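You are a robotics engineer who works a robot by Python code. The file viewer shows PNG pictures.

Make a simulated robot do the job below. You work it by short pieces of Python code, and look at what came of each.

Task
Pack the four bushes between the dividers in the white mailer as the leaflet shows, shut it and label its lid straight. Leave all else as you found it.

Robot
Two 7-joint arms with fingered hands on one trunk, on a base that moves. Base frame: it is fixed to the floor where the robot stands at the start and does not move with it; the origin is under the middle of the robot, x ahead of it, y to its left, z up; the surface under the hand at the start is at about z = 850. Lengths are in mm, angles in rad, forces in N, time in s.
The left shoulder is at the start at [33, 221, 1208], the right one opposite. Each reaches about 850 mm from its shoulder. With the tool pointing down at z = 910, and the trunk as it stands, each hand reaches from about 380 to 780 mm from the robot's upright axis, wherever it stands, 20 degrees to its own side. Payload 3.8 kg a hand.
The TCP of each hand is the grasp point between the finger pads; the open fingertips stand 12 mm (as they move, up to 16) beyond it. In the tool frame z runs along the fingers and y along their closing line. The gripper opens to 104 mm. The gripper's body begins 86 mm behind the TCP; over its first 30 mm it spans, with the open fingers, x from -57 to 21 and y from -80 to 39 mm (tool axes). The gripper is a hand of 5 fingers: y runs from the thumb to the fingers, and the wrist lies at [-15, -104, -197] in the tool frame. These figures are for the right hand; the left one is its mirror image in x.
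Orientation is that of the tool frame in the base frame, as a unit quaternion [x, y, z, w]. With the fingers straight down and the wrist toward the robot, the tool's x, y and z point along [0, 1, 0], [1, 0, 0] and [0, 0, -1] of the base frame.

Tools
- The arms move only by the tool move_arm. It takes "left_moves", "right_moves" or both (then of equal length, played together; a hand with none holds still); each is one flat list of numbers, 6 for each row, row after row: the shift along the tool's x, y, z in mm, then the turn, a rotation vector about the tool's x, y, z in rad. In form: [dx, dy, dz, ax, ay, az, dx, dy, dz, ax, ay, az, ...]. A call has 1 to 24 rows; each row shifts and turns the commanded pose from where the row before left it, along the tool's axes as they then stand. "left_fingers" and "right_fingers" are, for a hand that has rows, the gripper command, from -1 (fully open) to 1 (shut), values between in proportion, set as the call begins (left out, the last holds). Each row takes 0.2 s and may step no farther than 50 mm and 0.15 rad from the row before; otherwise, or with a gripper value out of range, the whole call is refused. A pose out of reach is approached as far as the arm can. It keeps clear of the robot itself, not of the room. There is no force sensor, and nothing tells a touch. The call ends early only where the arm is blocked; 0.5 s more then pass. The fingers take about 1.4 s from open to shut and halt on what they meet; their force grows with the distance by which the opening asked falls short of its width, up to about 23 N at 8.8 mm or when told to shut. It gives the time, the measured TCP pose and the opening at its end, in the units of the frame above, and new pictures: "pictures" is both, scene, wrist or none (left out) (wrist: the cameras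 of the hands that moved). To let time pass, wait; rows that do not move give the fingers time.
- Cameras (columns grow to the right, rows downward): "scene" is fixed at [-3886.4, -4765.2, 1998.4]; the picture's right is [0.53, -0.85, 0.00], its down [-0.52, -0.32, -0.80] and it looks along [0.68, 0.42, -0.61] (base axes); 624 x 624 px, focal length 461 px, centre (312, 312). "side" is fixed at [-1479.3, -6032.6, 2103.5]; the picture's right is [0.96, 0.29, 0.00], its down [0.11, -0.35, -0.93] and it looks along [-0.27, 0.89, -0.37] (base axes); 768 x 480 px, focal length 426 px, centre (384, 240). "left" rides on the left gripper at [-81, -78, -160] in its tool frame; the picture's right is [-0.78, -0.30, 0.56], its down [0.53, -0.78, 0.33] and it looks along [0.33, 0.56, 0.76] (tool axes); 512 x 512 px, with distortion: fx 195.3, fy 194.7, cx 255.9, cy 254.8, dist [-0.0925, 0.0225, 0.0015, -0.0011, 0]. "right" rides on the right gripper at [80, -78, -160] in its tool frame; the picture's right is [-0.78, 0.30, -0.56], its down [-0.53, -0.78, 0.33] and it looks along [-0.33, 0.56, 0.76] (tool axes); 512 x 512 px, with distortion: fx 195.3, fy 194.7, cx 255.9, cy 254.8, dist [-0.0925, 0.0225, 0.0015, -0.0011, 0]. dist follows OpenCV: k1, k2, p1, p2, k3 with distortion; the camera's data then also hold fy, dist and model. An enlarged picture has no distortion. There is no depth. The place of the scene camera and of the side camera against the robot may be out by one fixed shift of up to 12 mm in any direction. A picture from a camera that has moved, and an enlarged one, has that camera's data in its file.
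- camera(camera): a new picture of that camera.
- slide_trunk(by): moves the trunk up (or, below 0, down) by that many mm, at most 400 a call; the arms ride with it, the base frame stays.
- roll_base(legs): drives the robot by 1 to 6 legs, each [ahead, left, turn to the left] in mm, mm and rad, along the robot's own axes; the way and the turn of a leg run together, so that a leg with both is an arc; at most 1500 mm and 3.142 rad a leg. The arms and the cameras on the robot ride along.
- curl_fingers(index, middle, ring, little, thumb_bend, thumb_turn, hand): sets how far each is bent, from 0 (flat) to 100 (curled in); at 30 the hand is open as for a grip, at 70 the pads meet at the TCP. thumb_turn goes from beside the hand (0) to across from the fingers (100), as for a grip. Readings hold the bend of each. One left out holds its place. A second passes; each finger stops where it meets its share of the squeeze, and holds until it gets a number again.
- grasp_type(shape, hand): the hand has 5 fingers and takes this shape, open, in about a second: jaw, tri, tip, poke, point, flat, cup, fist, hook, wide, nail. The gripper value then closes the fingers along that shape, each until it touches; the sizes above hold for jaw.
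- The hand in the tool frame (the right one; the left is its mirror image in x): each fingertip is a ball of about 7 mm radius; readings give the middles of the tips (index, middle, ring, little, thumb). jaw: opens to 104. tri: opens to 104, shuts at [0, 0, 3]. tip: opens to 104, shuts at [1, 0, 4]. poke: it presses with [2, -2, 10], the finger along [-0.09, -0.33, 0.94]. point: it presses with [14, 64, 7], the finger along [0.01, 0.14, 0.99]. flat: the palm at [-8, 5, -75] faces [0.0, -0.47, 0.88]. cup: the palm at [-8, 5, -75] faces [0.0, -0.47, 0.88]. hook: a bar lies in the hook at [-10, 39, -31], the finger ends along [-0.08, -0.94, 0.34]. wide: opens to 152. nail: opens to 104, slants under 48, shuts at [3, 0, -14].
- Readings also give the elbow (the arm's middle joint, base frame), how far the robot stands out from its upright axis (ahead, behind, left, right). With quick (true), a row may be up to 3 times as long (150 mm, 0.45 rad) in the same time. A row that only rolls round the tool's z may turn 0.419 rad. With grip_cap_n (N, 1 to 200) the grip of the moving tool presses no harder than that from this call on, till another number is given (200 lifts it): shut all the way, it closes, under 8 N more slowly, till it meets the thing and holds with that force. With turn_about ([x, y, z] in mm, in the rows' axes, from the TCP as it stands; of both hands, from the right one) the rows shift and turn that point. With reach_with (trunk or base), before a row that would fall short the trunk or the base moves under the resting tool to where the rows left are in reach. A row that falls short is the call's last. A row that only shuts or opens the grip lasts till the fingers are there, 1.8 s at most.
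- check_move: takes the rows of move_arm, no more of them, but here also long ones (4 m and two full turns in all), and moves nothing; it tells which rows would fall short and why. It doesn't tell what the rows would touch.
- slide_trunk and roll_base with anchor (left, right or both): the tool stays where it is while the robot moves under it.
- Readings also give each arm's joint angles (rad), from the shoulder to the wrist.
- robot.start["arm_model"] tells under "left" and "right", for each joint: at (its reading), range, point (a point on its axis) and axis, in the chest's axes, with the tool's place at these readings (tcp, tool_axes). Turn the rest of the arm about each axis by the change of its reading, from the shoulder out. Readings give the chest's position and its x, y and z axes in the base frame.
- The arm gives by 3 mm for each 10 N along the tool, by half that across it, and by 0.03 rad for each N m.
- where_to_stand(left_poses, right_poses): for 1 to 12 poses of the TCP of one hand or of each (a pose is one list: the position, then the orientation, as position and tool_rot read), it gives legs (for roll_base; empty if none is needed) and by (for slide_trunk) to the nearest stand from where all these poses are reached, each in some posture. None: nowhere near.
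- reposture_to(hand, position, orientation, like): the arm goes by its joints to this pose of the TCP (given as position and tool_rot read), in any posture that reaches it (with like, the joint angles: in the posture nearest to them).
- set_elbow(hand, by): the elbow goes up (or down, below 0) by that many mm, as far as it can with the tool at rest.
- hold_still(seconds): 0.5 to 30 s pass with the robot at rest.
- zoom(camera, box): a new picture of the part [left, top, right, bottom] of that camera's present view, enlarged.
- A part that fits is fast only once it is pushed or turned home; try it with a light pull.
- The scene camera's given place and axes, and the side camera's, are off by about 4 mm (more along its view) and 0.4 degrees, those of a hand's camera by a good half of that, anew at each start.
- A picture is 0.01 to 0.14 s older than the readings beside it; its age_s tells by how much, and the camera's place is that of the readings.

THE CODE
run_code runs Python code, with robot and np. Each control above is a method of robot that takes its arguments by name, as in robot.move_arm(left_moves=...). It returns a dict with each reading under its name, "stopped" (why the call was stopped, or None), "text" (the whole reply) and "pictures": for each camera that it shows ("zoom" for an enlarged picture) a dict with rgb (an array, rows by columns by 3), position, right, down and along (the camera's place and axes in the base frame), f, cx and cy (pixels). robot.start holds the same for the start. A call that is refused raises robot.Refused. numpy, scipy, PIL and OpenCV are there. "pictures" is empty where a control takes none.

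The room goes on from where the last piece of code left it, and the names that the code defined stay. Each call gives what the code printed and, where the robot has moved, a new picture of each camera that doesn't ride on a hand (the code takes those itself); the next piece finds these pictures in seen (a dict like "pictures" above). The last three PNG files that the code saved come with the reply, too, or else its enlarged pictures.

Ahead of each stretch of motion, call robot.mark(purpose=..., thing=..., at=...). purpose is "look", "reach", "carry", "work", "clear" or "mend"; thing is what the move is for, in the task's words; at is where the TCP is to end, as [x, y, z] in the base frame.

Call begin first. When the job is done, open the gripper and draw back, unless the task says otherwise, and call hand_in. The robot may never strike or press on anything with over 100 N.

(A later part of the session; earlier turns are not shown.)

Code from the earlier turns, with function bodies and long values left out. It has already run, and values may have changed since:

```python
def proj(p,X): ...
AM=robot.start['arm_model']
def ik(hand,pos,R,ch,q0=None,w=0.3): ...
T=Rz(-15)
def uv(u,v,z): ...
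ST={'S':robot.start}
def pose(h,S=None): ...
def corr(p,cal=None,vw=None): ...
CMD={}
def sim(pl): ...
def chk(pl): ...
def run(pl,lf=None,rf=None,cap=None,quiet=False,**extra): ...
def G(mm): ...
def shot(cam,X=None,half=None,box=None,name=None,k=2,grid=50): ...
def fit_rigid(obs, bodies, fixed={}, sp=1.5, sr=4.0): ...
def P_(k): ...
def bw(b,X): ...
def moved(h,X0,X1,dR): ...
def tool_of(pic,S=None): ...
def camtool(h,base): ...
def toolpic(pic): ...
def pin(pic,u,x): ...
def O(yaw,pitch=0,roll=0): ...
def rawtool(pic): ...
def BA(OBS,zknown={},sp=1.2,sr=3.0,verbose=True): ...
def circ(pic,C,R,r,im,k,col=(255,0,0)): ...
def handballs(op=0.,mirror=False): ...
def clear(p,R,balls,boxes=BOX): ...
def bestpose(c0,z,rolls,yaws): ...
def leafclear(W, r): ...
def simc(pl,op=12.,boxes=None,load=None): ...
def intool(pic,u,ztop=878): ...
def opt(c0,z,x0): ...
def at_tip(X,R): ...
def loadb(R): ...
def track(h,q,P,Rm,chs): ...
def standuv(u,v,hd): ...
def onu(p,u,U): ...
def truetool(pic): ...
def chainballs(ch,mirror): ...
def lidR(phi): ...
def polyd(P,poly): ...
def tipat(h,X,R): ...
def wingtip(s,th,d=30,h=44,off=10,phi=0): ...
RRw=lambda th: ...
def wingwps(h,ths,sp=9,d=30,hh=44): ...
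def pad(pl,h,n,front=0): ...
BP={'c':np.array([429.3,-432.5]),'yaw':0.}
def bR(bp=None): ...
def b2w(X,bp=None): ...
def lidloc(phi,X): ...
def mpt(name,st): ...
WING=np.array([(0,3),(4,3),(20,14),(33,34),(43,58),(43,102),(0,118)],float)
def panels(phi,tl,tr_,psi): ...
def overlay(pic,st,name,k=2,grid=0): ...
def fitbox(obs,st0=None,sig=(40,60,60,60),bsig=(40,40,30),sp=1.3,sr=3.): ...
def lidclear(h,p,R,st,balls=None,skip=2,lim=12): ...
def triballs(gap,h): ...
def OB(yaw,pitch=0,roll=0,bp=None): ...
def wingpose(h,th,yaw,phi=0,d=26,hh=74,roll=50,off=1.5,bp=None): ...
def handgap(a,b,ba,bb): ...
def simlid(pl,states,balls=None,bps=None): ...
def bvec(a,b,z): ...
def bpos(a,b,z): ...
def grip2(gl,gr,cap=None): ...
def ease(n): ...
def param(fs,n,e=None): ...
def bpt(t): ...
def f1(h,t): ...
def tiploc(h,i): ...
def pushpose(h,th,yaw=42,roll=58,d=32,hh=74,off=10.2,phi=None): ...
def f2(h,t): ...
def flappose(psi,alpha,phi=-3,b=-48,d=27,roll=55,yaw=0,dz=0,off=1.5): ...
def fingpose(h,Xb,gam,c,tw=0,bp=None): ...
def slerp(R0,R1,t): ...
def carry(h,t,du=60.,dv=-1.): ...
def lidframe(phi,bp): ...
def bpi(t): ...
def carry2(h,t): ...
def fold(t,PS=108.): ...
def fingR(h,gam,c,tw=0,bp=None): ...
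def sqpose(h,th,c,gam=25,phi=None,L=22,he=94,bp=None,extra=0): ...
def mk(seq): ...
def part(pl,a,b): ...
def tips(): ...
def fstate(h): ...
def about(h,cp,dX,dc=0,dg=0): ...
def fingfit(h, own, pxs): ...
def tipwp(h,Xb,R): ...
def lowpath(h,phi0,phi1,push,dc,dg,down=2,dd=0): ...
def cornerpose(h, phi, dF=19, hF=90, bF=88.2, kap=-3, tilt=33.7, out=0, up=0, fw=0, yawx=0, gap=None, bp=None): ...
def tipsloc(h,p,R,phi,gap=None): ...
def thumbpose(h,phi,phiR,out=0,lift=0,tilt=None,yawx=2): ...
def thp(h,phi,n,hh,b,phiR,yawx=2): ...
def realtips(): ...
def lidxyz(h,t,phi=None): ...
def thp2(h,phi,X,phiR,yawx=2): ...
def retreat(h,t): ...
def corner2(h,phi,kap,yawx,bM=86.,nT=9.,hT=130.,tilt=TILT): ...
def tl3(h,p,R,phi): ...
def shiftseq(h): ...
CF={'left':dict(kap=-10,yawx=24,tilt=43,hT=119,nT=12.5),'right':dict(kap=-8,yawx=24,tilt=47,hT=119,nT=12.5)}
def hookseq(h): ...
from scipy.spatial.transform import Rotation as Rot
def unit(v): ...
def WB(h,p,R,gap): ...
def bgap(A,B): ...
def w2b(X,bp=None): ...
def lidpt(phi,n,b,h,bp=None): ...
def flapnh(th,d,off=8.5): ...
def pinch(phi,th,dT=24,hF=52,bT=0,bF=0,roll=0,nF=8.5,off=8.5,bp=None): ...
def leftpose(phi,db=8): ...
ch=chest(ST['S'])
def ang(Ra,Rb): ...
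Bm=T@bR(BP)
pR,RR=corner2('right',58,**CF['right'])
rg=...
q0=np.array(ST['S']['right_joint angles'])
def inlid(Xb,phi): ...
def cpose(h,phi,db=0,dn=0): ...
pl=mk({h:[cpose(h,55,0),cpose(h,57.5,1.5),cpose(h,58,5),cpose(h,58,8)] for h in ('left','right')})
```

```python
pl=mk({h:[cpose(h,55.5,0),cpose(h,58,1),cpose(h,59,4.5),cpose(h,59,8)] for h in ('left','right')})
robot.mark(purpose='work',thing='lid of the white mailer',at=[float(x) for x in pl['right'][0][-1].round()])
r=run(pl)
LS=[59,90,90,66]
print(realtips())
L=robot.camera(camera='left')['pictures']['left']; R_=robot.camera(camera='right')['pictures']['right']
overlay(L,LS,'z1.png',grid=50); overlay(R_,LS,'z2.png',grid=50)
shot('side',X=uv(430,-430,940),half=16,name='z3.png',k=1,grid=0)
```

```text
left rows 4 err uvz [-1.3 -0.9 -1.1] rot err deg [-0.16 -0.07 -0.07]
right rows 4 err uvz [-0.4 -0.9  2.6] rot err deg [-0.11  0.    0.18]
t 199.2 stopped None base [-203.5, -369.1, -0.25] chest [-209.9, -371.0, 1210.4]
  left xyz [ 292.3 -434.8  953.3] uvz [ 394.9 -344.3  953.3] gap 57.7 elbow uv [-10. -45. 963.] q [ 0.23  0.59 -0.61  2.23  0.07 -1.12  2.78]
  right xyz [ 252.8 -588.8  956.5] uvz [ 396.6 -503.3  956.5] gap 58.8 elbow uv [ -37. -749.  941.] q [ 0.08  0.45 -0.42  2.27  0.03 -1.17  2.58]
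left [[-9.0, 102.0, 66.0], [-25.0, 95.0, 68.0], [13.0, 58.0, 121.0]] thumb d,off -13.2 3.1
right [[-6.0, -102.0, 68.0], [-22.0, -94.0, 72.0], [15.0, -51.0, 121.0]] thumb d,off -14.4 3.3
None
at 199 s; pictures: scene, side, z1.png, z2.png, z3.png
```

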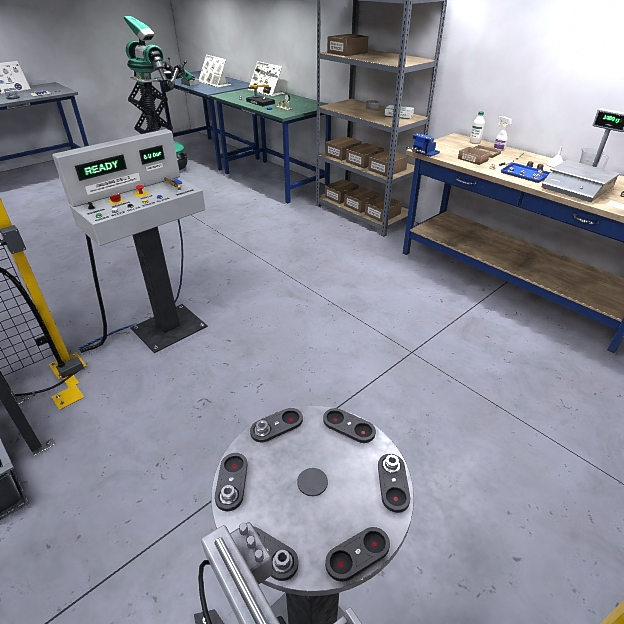

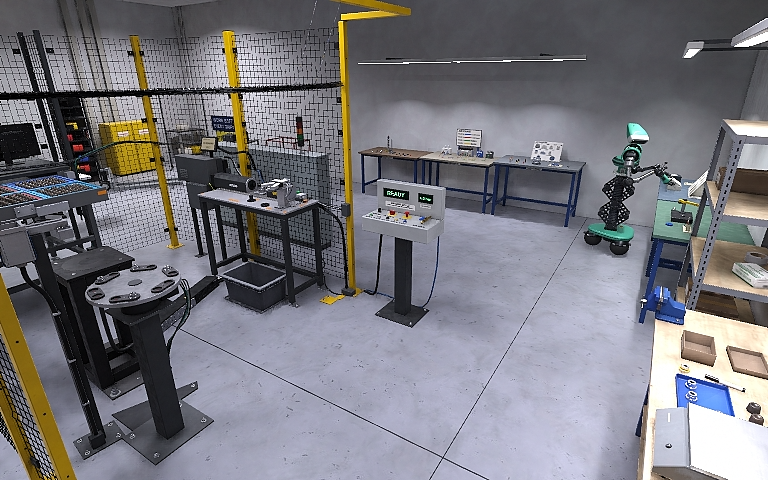

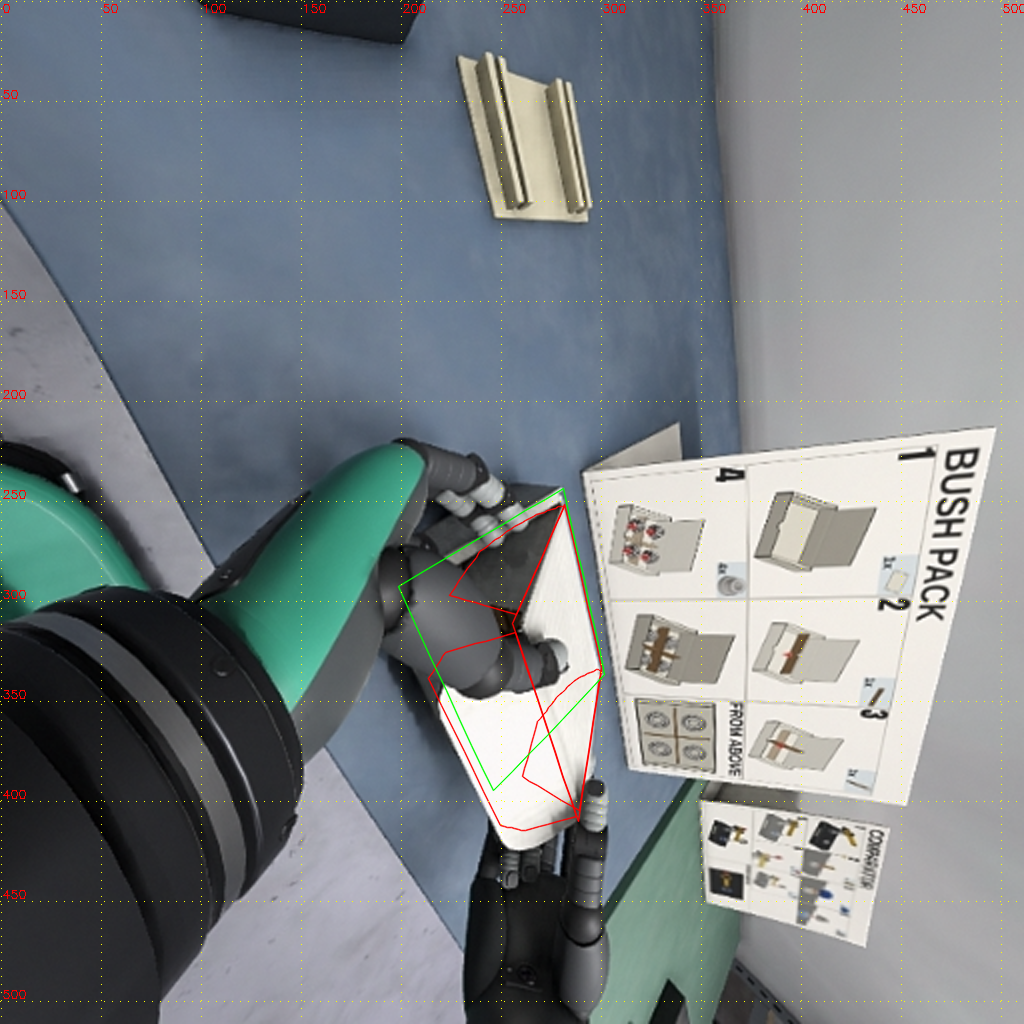

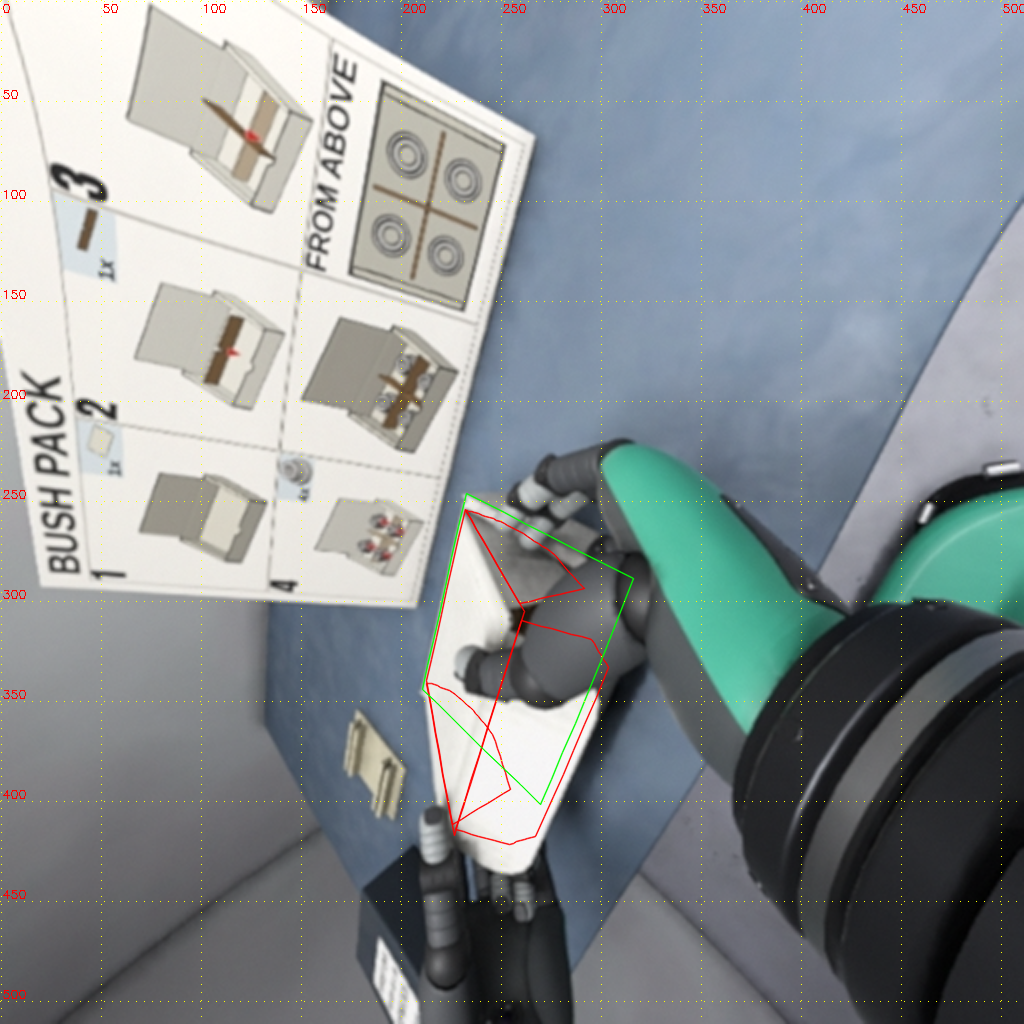

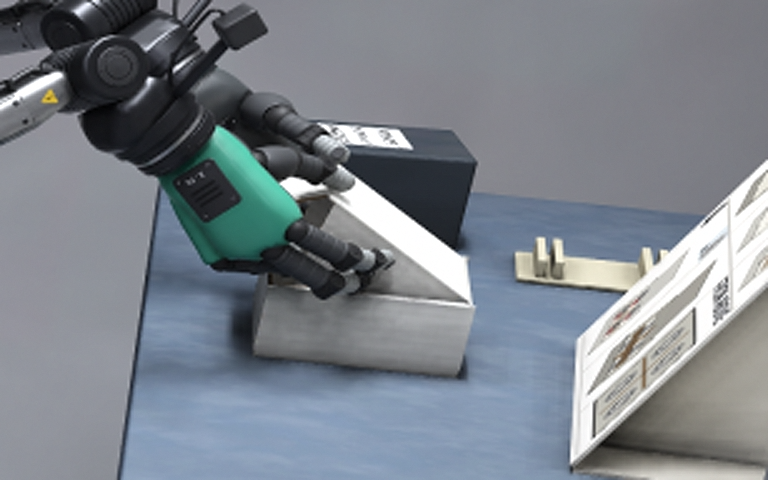

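```python
zl=shot('left',box=[195,215,325,345],name='z1.png',k=2,grid=50)
zr=shot('right',box=[195,215,325,345],name='z2.png',k=2,grid=50)
zs=shot('side',X=uv(430,-430,940),half=16,name='z3.png',k=1,grid=0)
for ph in (55,57,59):
    a=proj(zs,np.array([lidpt(ph,1.5,-78,0),lidpt(ph,1.5,-78,118)])); d=a[1]-a[0]; print(ph,a.round(1),np.degrees(np.arctan2(-d[1],-d[0])).round(1))
overlay(zl,LS,'z1.png',grid=50); overlay(zr,LS,'z2.png',grid=50)
```

```text
55 [[459.4 309.8]
 [328.8 204.9]] 38.8
57 [[459.3 309.8]
 [324.  208.9]] 36.7
59 [[459.3 309.8]
 [319.4 213.1]] 34.6
at 199 s; pictures: z3.png, z1.png, z2.png
```

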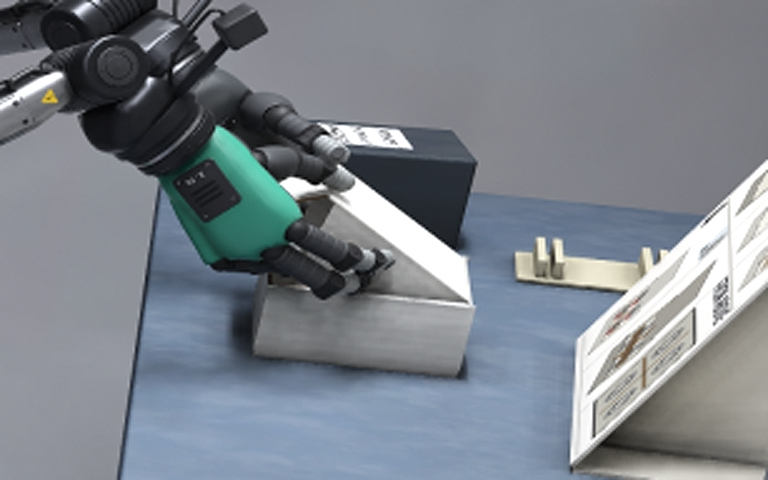

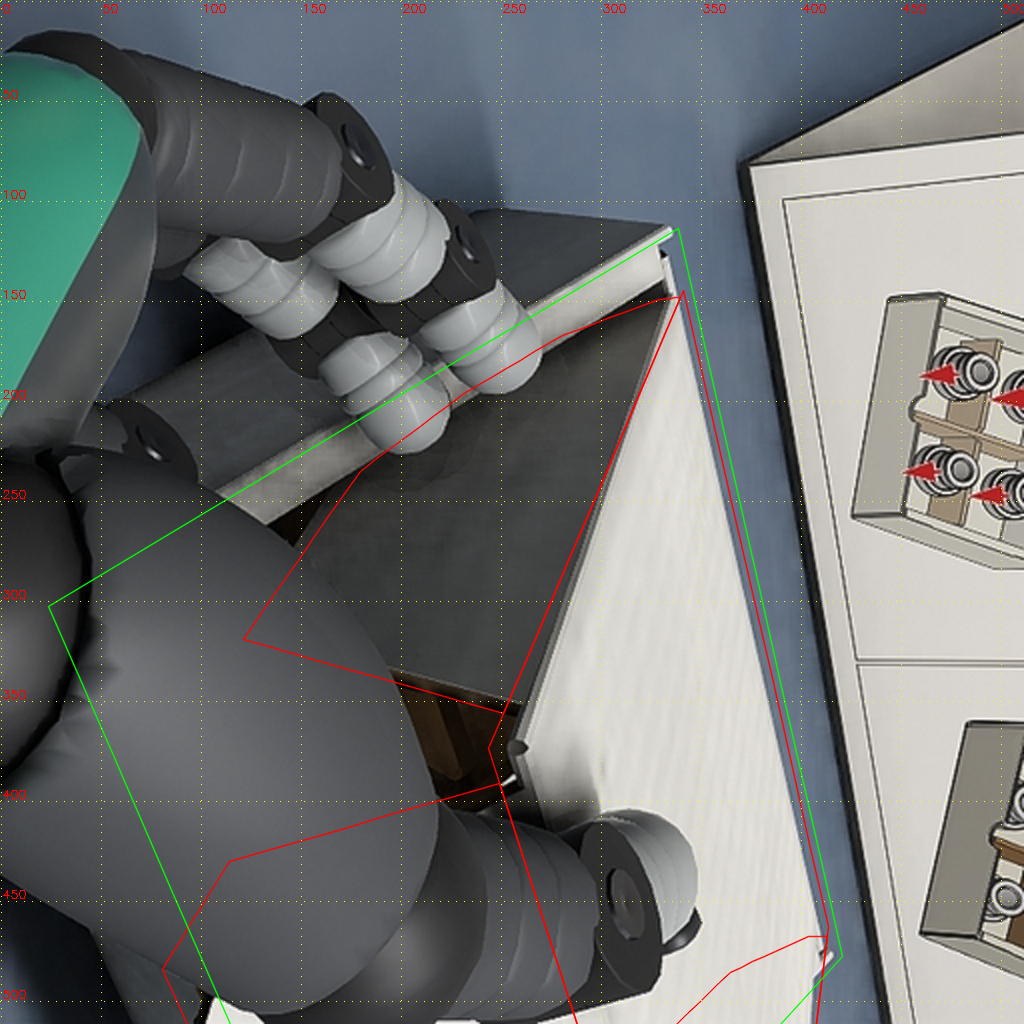

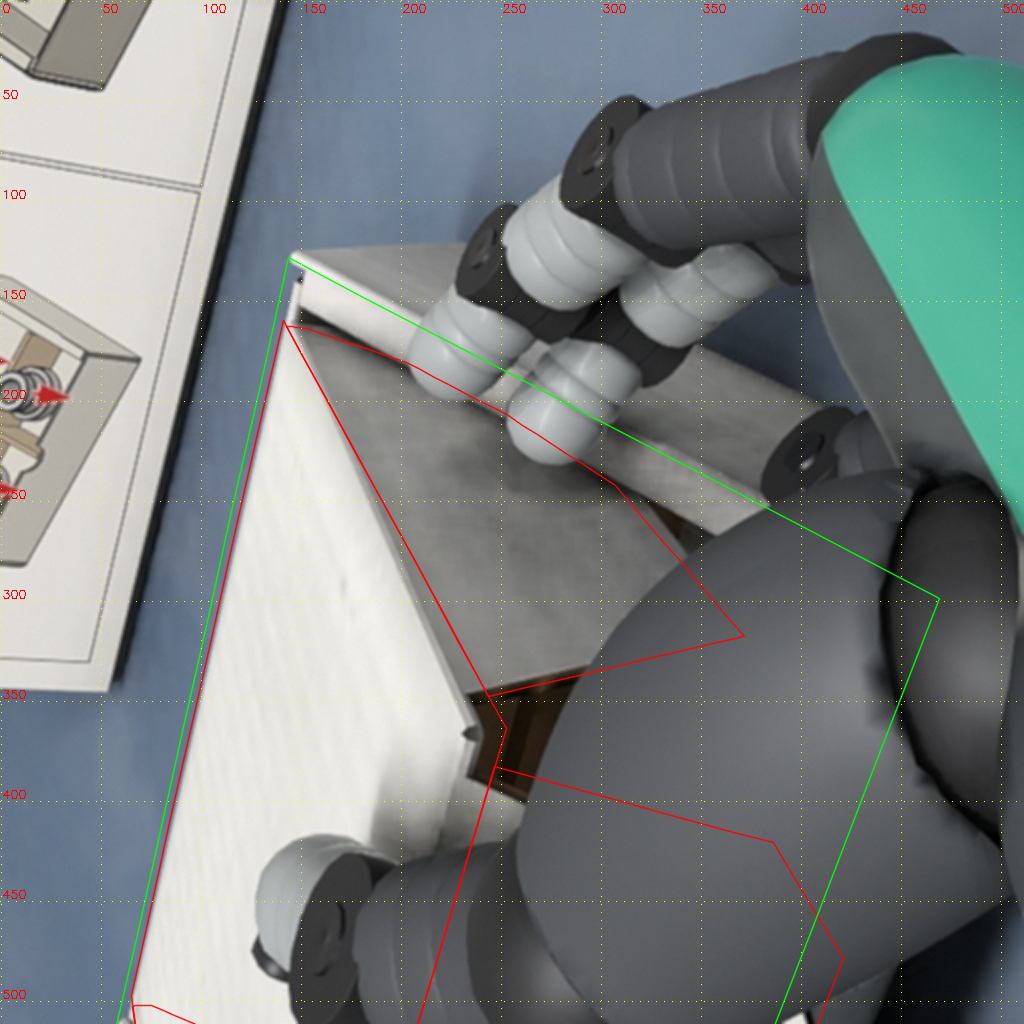

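```python
BPold=dict(BP); LSold=list(LS)
zl2=shot('left',box=[200,330,310,440],name='z1.png',k=2,grid=50)
zr2=shot('right',box=[200,335,310,445],name='z2.png',k=2,grid=50)
res=fitbox(obs=[(zl,(258.5,373.5),('lid',78,124)),(zr,(235,366.5),('lid',-78,124)),(zl,(335.5,115),'oBL'),(zr,(146,127),'oBR'),(zl,(415,477.5),'oBR')],sig=(40,1,1,1))
print(res,BP,LS)
for fl in (50,56,62):
    st=[LS[0],90,90,fl]
    print(fl,proj(corr(zl2),np.array([T@b2w(mpt(('flap',b,44),st)) for b in (40,0,-40)])).round(),proj(corr(zr2),np.array([T@b2w(mpt(('flap',b,44),st)) for b in (-40,0,40)])).round())
overlay(zl2,[LS[0],90,90,56],'z1.png',grid=50); overlay(zr2,[LS[0],90,90,56],'z2.png',grid=50)
```

```text
res [0.1 0.2 0.2 0.3 0.5]
box [ 415.7 -425.3    0.4] phi,wL,wR,flap [56.7 90.  90.  66. ] [[0.6, 0.2, -0.4, -1.1, 1.3, -0.4], [0.1, 0.2, 0.1, -0.4, 0.1, -0.1]]
None {'c': array([ 415.6755109 , -425.32822195]), 'yaw': 0.3807883261244978} [56.69224701459894, 90.0, 90.0, 66.0]
50 [[139. 162.]
 [193. 284.]
 [239. 387.]] [[404. 145.]
 [347. 286.]
 [298. 408.]]
56 [[134. 145.]
 [188. 265.]
 [233. 368.]] [[407. 128.]
 [352. 267.]
 [303. 387.]]
62 [[132. 127.]
 [184. 246.]
 [229. 348.]] [[409. 111.]
 [355. 247.]
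 [307. 366.]]
at 199 s; pictures: z1.png, z2.png
```

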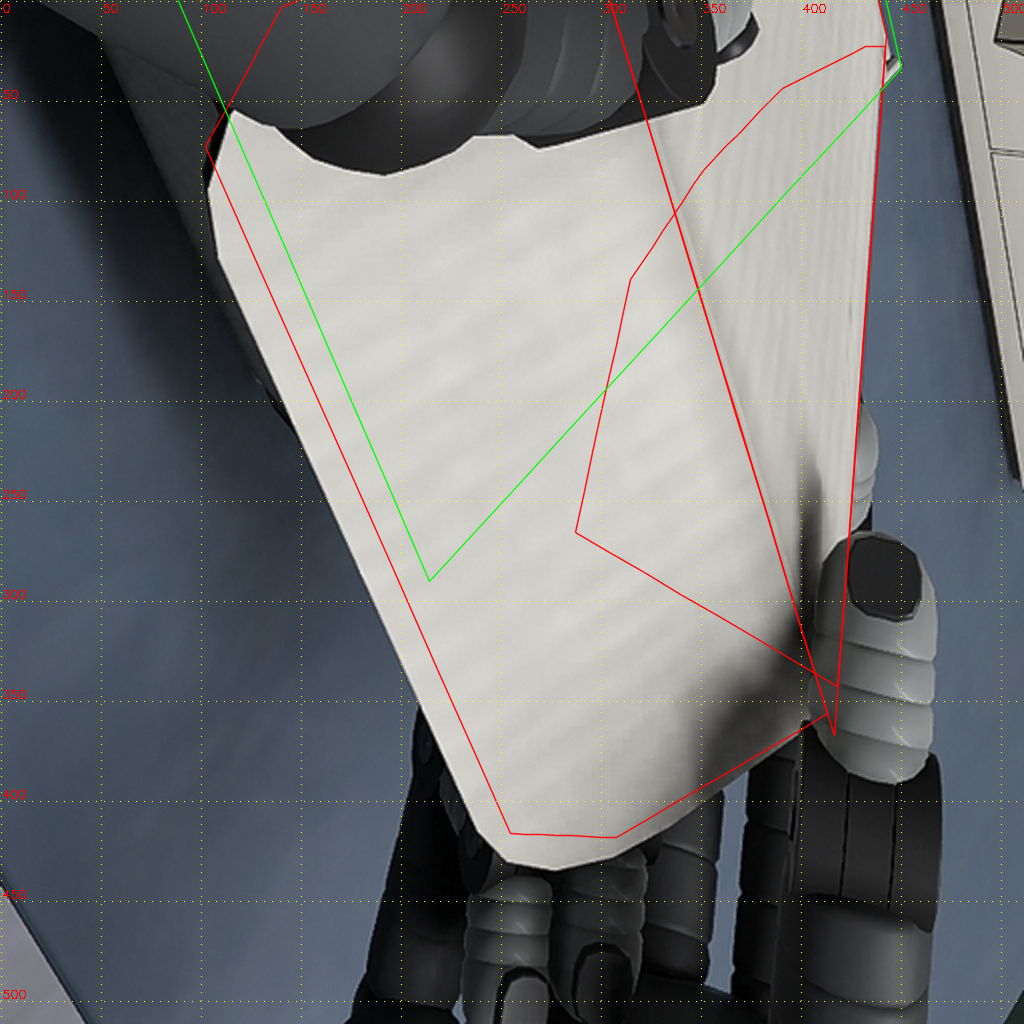

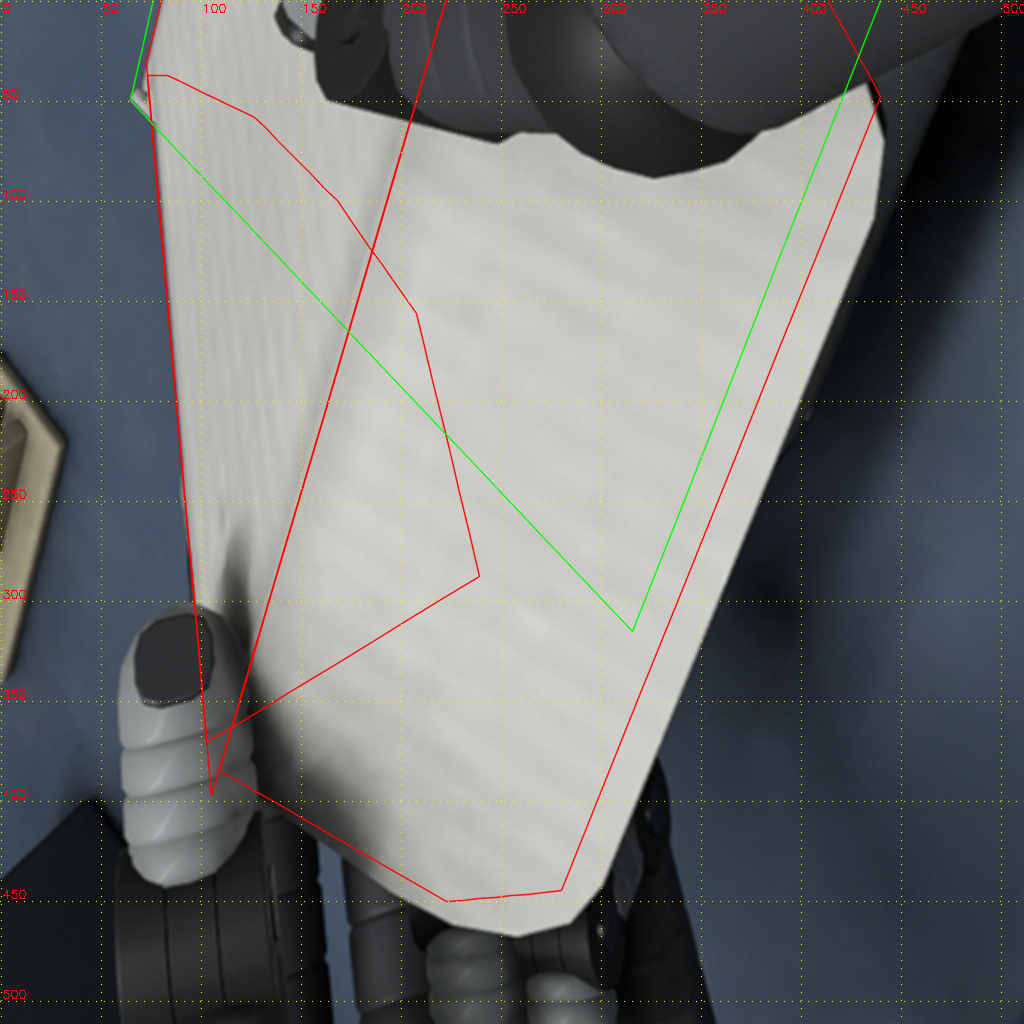

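```python
LS=[56.7,90,90,56]
PN=dict(dT=26,hF=52,bT=0,bF=-2,roll=20,nF=8.7,off=9.0)
def bez(P,t):
    P=[np.asarray(p,float) for p in P]
    while len(P)>1: P=[(1-t)*a+t*b for a,b in zip(P[:-1],P[1:])]
    return P[0]
for th in (40,45,56,80,100,108,112):
    p,R,g=pinch(59.5,th,**PN); print(th,round(g,1),w2b(p).round(1),(Bm.T@R)[:,2].round(2))
p1,R1,g1=pinch(59.5,46,**PN)
p0,R0=CMD['right']
print('angle',ang(R0,R1))
N=14
def fR(t):
    s=t
    pos=bez([p0,p0+bvec(5,-22,45),p1+bvec(0,-25,55),p1+bvec(3,0,32),p1],s)
    k=np.clip((t*N-0.4)/(N-1.9),0,1)
    return pos,slerp(R0,R1,k)
seq=[fR((i+1)/N) for i in range(N)]
pl=mk({'right':seq})
pL,RL=pose('left'); BL=WB('left',pL,RL,58)
prev=(p0,R0)
for i,(p,R) in enumerate(seq):
    g=min(g1,59+15*(i+1))
    print(i+1,round(np.linalg.norm(p-prev[0])),round(ang(prev[1],R),1),lidclear('right',p,R,LS,triballs(g,'right')),'left',round(bgap(WB('right',p,R,g),BL)[0])); prev=(p,R)
sim(pl); chk(pl); print(G(g1),G(59),G(104),G(0))
```

```text
40 84.6 [-21.9  -2.3 962.1] [-0.28  0.34 -0.9 ]
45 84.1 [-22.2  -2.3 961. ] [-0.26  0.34 -0.9 ]
56 82.6 [-22.3  -2.3 958.4] [-0.22  0.34 -0.92]
80 77.0 [-20.9  -2.3 953.1] [-0.12  0.33 -0.93]
100 70.1 [-18.1  -2.3 949.5] [-0.05  0.33 -0.94]
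108 66.8 [-16.6  -2.3 948.4] [-0.03  0.33 -0.94]
112 65.1 [-15.8  -2.3 947.9] [-0.02  0.33 -0.94]
angle 98.05327161478469
1 13 4.9 {'lid': (9.1, 'thb0'), 'wR': (11.7, 'ring6'), 'flap': (9.8, 'thb0')} left 95
2 10 8.1 {} left 94
3 9 8.1 {} left 92
4 9 8.1 {'wR': (11.6, 'mid0')} left 87
5 10 8.1 {'lid': (11.0, 'ring6')} left 82
6 10 8.1 {'lid': (10.8, 'ring7')} left 75
7 10 8.1 {} left 69
8 9 8.1 {} left 63
9 9 8.1 {} left 57
10 8 8.1 {} left 54
11 8 8.1 {} left 52
12 8 8.1 {'lid': (9.9, 'mid0')} left 52
13 8 4.1 {'lid': (3.5, 'mid0'), 'flap': (5.8, 'thb0')} left 52
14 9 0.0 {'lid': (-4.3, 'mid0'), 'flap': (-2.0, 'thb0')} left 53
right rows 14 ik err 0.0 margin 0.23 j 4 elbow low [ -26. -763.  947.] end [ 152. -747. 1046.] [ 0.94  0.49 -0.84  1.82  0.83 -1.55  1.12]
every row is in reach
right fingertips at the last pose, as now bent (base frame): [[306.0, -515.0, 951.0], [299.0, -531.0, 945.0], [264.0, -557.0, 1005.0], [260.0, -569.0, 1008.0], [234.0, -504.0, 970.0]]
-0.6155982765045365 -0.13461538461538458 -1.0 1.0
at 199 s; pictures: scene, side
```

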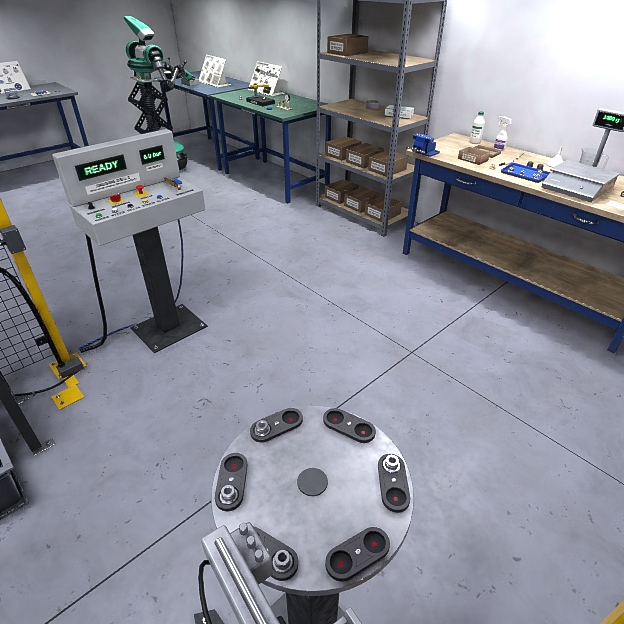

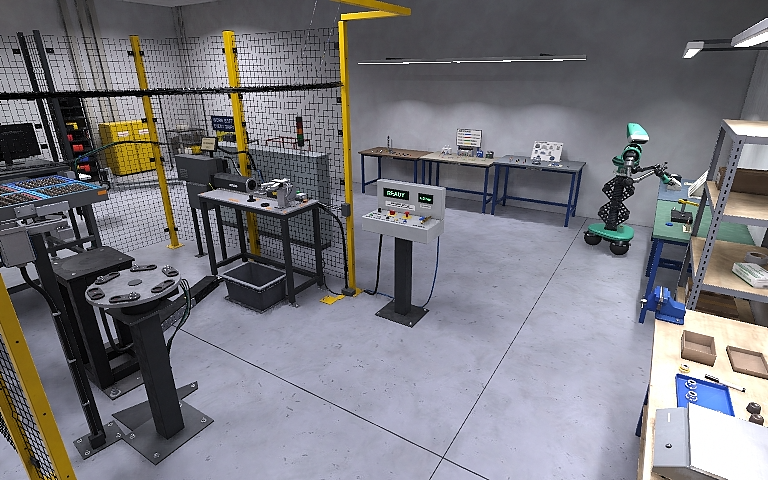

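```python
robot.mark(purpose='reach',thing='front flap of the mailer lid',at=[float(x) for x in p1.round()])
r=run(part(pl,0,12),rf=G(84))
print(ST['S']['right_fingertips'])
L=robot.camera(camera='left')['pictures']['left']; R_=robot.camera(camera='right')['pictures']['right']
zl=shot('left',box=[195,215,325,345],name='z1.png',k=2,grid=50)
overlay(zl,LS,'z1.png',grid=50); overlay(R_,LS,'z2.png',grid=50)
zs=shot('side',X=uv(430,-430,940),half=16,name='z3.png',k=1,grid=0)
```

```text
right rows 12 err uvz [ 0.5 -2.4  0.3] rot err deg [-0.11 -0.22  0.13]
t 202.1 stopped None base [-203.5, -369.1, -0.25] chest [-210.0, -370.7, 1210.8]
  right xyz [ 269.5 -520.9  977.9] uvz [ 395.1 -433.4  977.9] gap 83.8 elbow uv [ 155. -755. 1050.] q [ 0.94  0.51 -0.81  1.85  0.85 -1.56  1.18]
[[8.1, 48.8, 4.0], [-8.9, 48.8, 4.1], [-25.4, -7.0, -55.5], [-37.1, -7.4, -60.2], [-0.2, -49.6, 4.0]]
at 202 s; pictures: scene, side, z1.png, z2.png, z3.png
```

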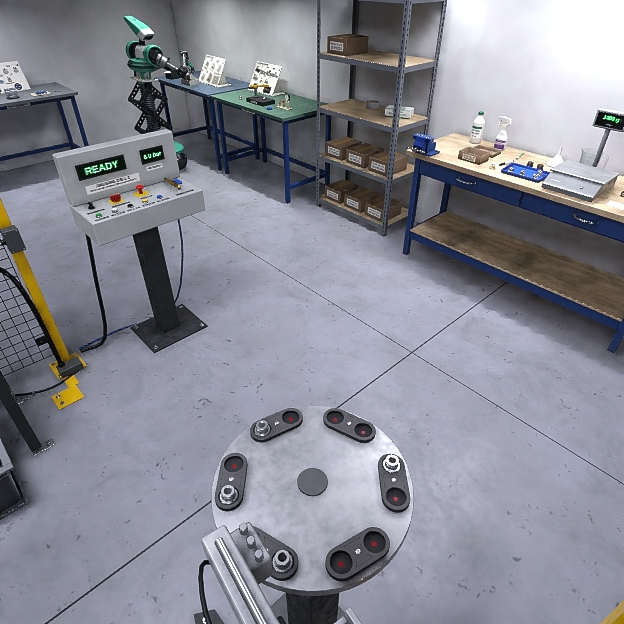

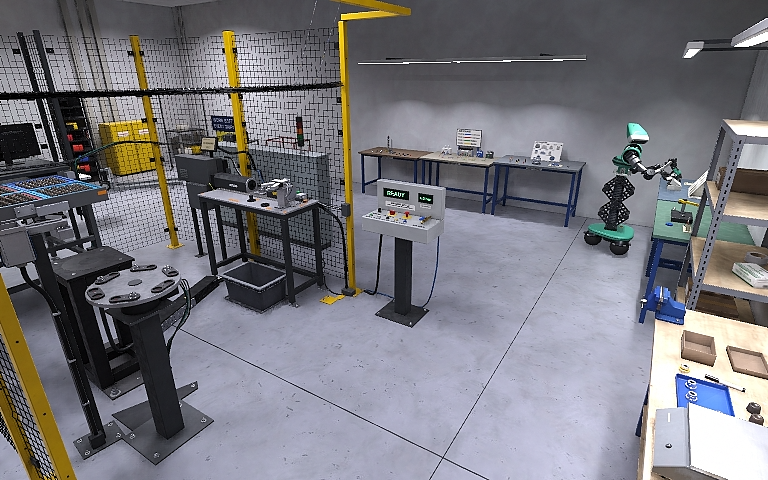

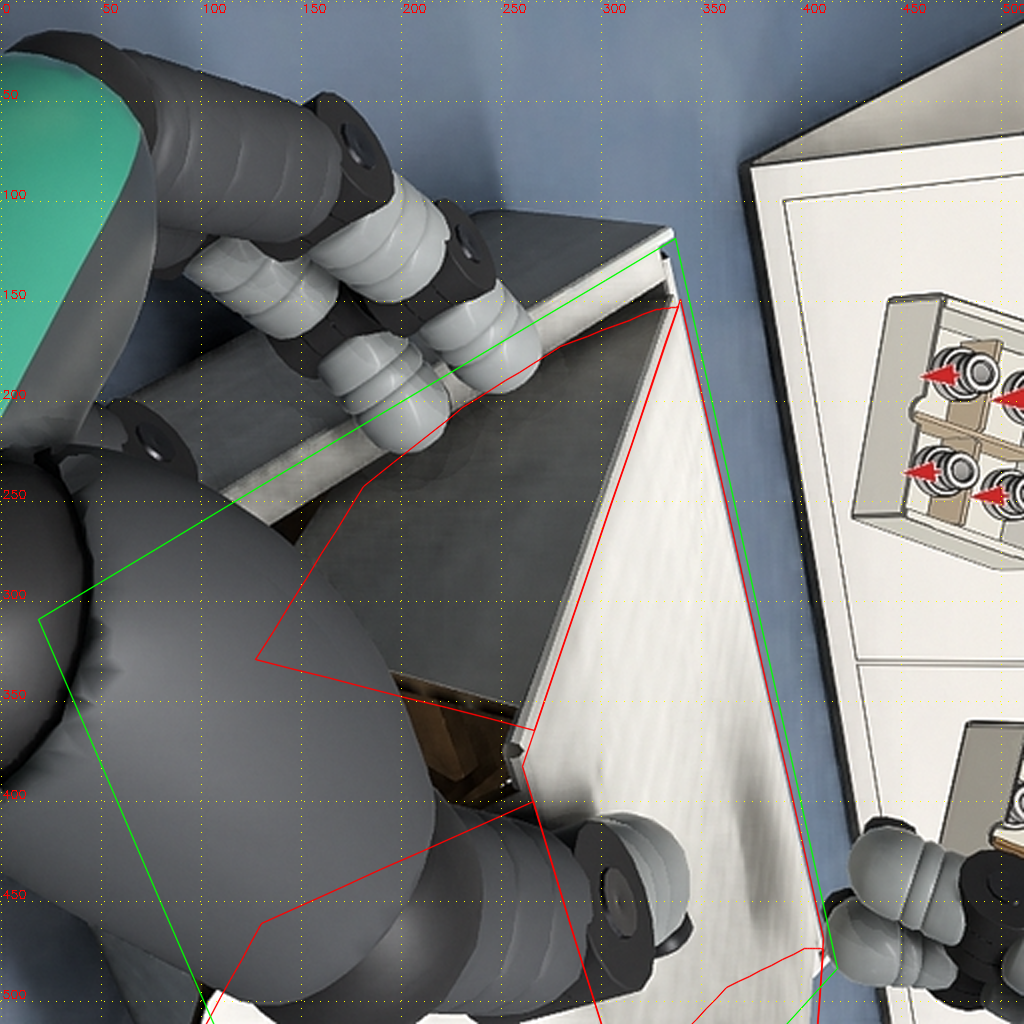

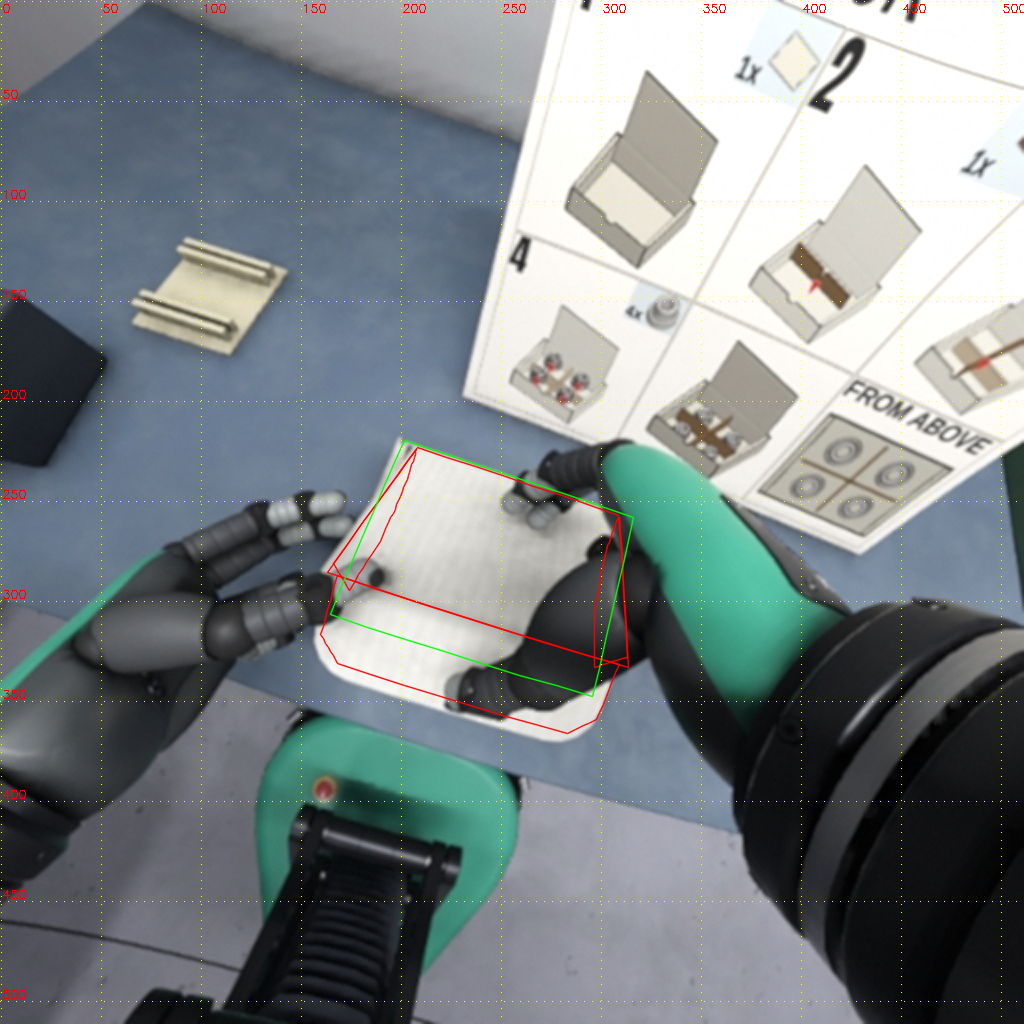

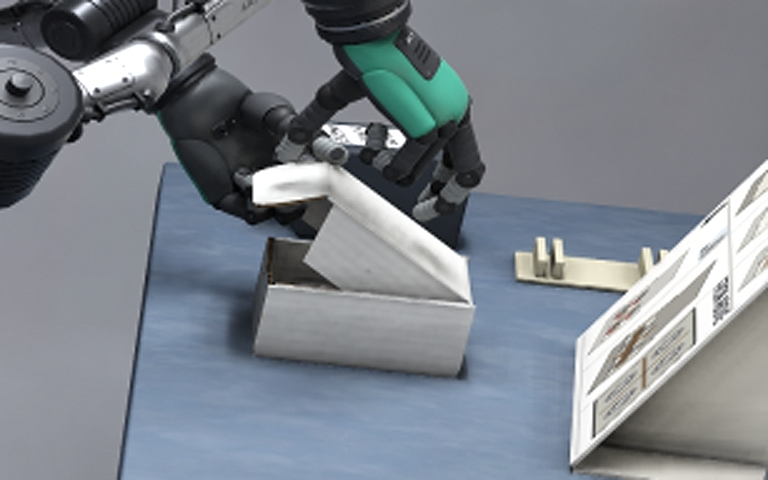

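```python
def rt(phi,h='right'):
    p,R=pose(h); F=np.array(ST['S'][h+'_fingertips'])@R.T+p; o,A=lidframe(phi,BP)
    return ((F[[0,1,4]]-o)@A).round(1)
r=run(part(pl,12,14))
print(rt(59.5))
pa,Ra,ga=pinch(60,84,**PN); pb,Rb,gb=pinch(60,108,**PN)
pl=mk({'right':[(pa,Ra),(pb,Rb)]})
robot.mark(purpose='work',thing='front flap of the mailer lid',at=[float(x) for x in pb.round()])
r=run(pl,rf=G(gb))
print(gb,ST['S']['right_fingertips']); print(rt(60))
LS=[60,90,90,108]
L=robot.camera(camera='left')['pictures']['left']; R_=robot.camera(camera='right')['pictures']['right']
zl=shot('left',box=[195,215,325,345],name='z1.png',k=2,grid=50)
zr=shot('right',box=[150,210,330,390],name='z2.png',k=2,grid=50)
overlay(zl,LS,'z1.png',grid=50); overlay(zr,LS,'z2.png',grid=50)
zs=shot('side',X=uv(430,-430,940),half=16,name='z3.png',k=1,grid=0)
```

```text
right rows 2 err uvz [0.3 0.9 1.6] rot err deg [ 0.02 -0.05 -0.04]
t 203.0 stopped None base [-203.5, -369.1, -0.25] chest [-210.2, -370.9, 1210.8]
  right xyz [ 269.9 -514.3  962.4] uvz [ 393.8 -426.9  962.4] gap 84.1 elbow uv [ 153. -748. 1048.] q [ 0.94  0.49 -0.85  1.82  0.84 -1.55  1.12]
[[ 15.7   6.5  53.2]
 [ 10.   -9.4  52.1]
 [-10.9   0.7 148.1]]
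Traceback (most recent call last):
  File "code172", line 9, in <module>
    r=run(pl,rf=G(gb))
  File "code17", line 63, in run
    r=upd(robot.move_arm(**kw,**extra)); LOG.append(r['text'])
          ~~~~~~~~~~~~~~^^^^^^^^^^^^^^
Refused: row 1 steps farther than a row can; nothing moved
at 203 s; pictures: scene, side
```

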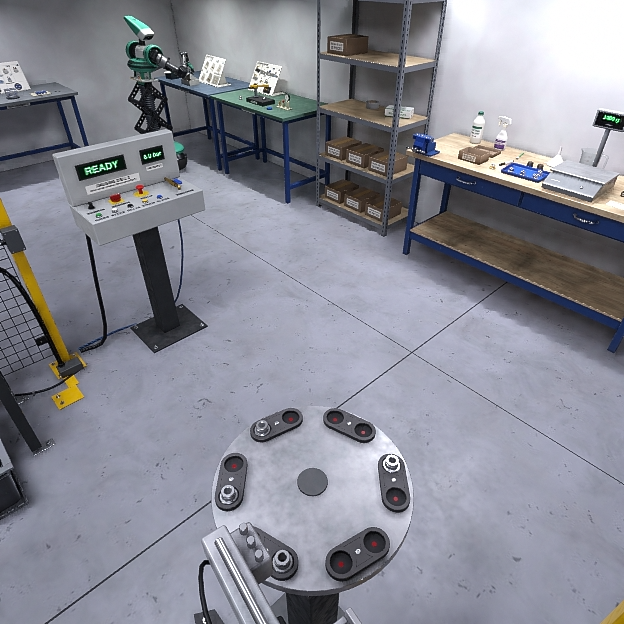

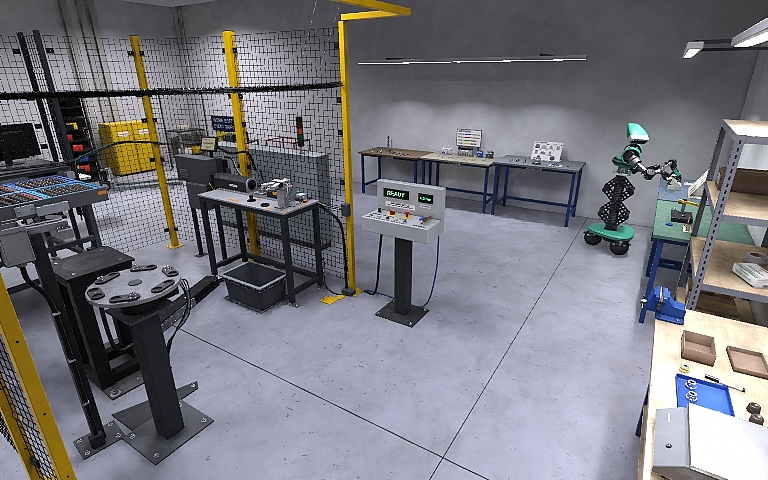

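```python
print(np.round(CMD['right'][0]-p1,2), ang(CMD['right'][1],R1), ang(R1,Ra),ang(Ra,Rb))
L=robot.camera(camera='left')['pictures']['left']; R_=robot.camera(camera='right')['pictures']['right']
zl=shot('left',box=[195,215,325,345],name='z1.png',k=2,grid=50)
zr=shot('right',box=[150,210,330,390],name='z2.png',k=2,grid=50)
overlay(zl,[58.5,90,90,56],'z1.png',grid=50); overlay(zr,[58.5,90,90,56],'z2.png',grid=50)
zs=shot('side',X=uv(430,-430,940),half=16,name='z3.png',k=1,grid=0)
```

```text
[0. 0. 0.] 3.3978819877323075e-14 9.995267933020939 4.687335803038762
at 203 s; pictures: z1.png, z2.png, z3.png
```

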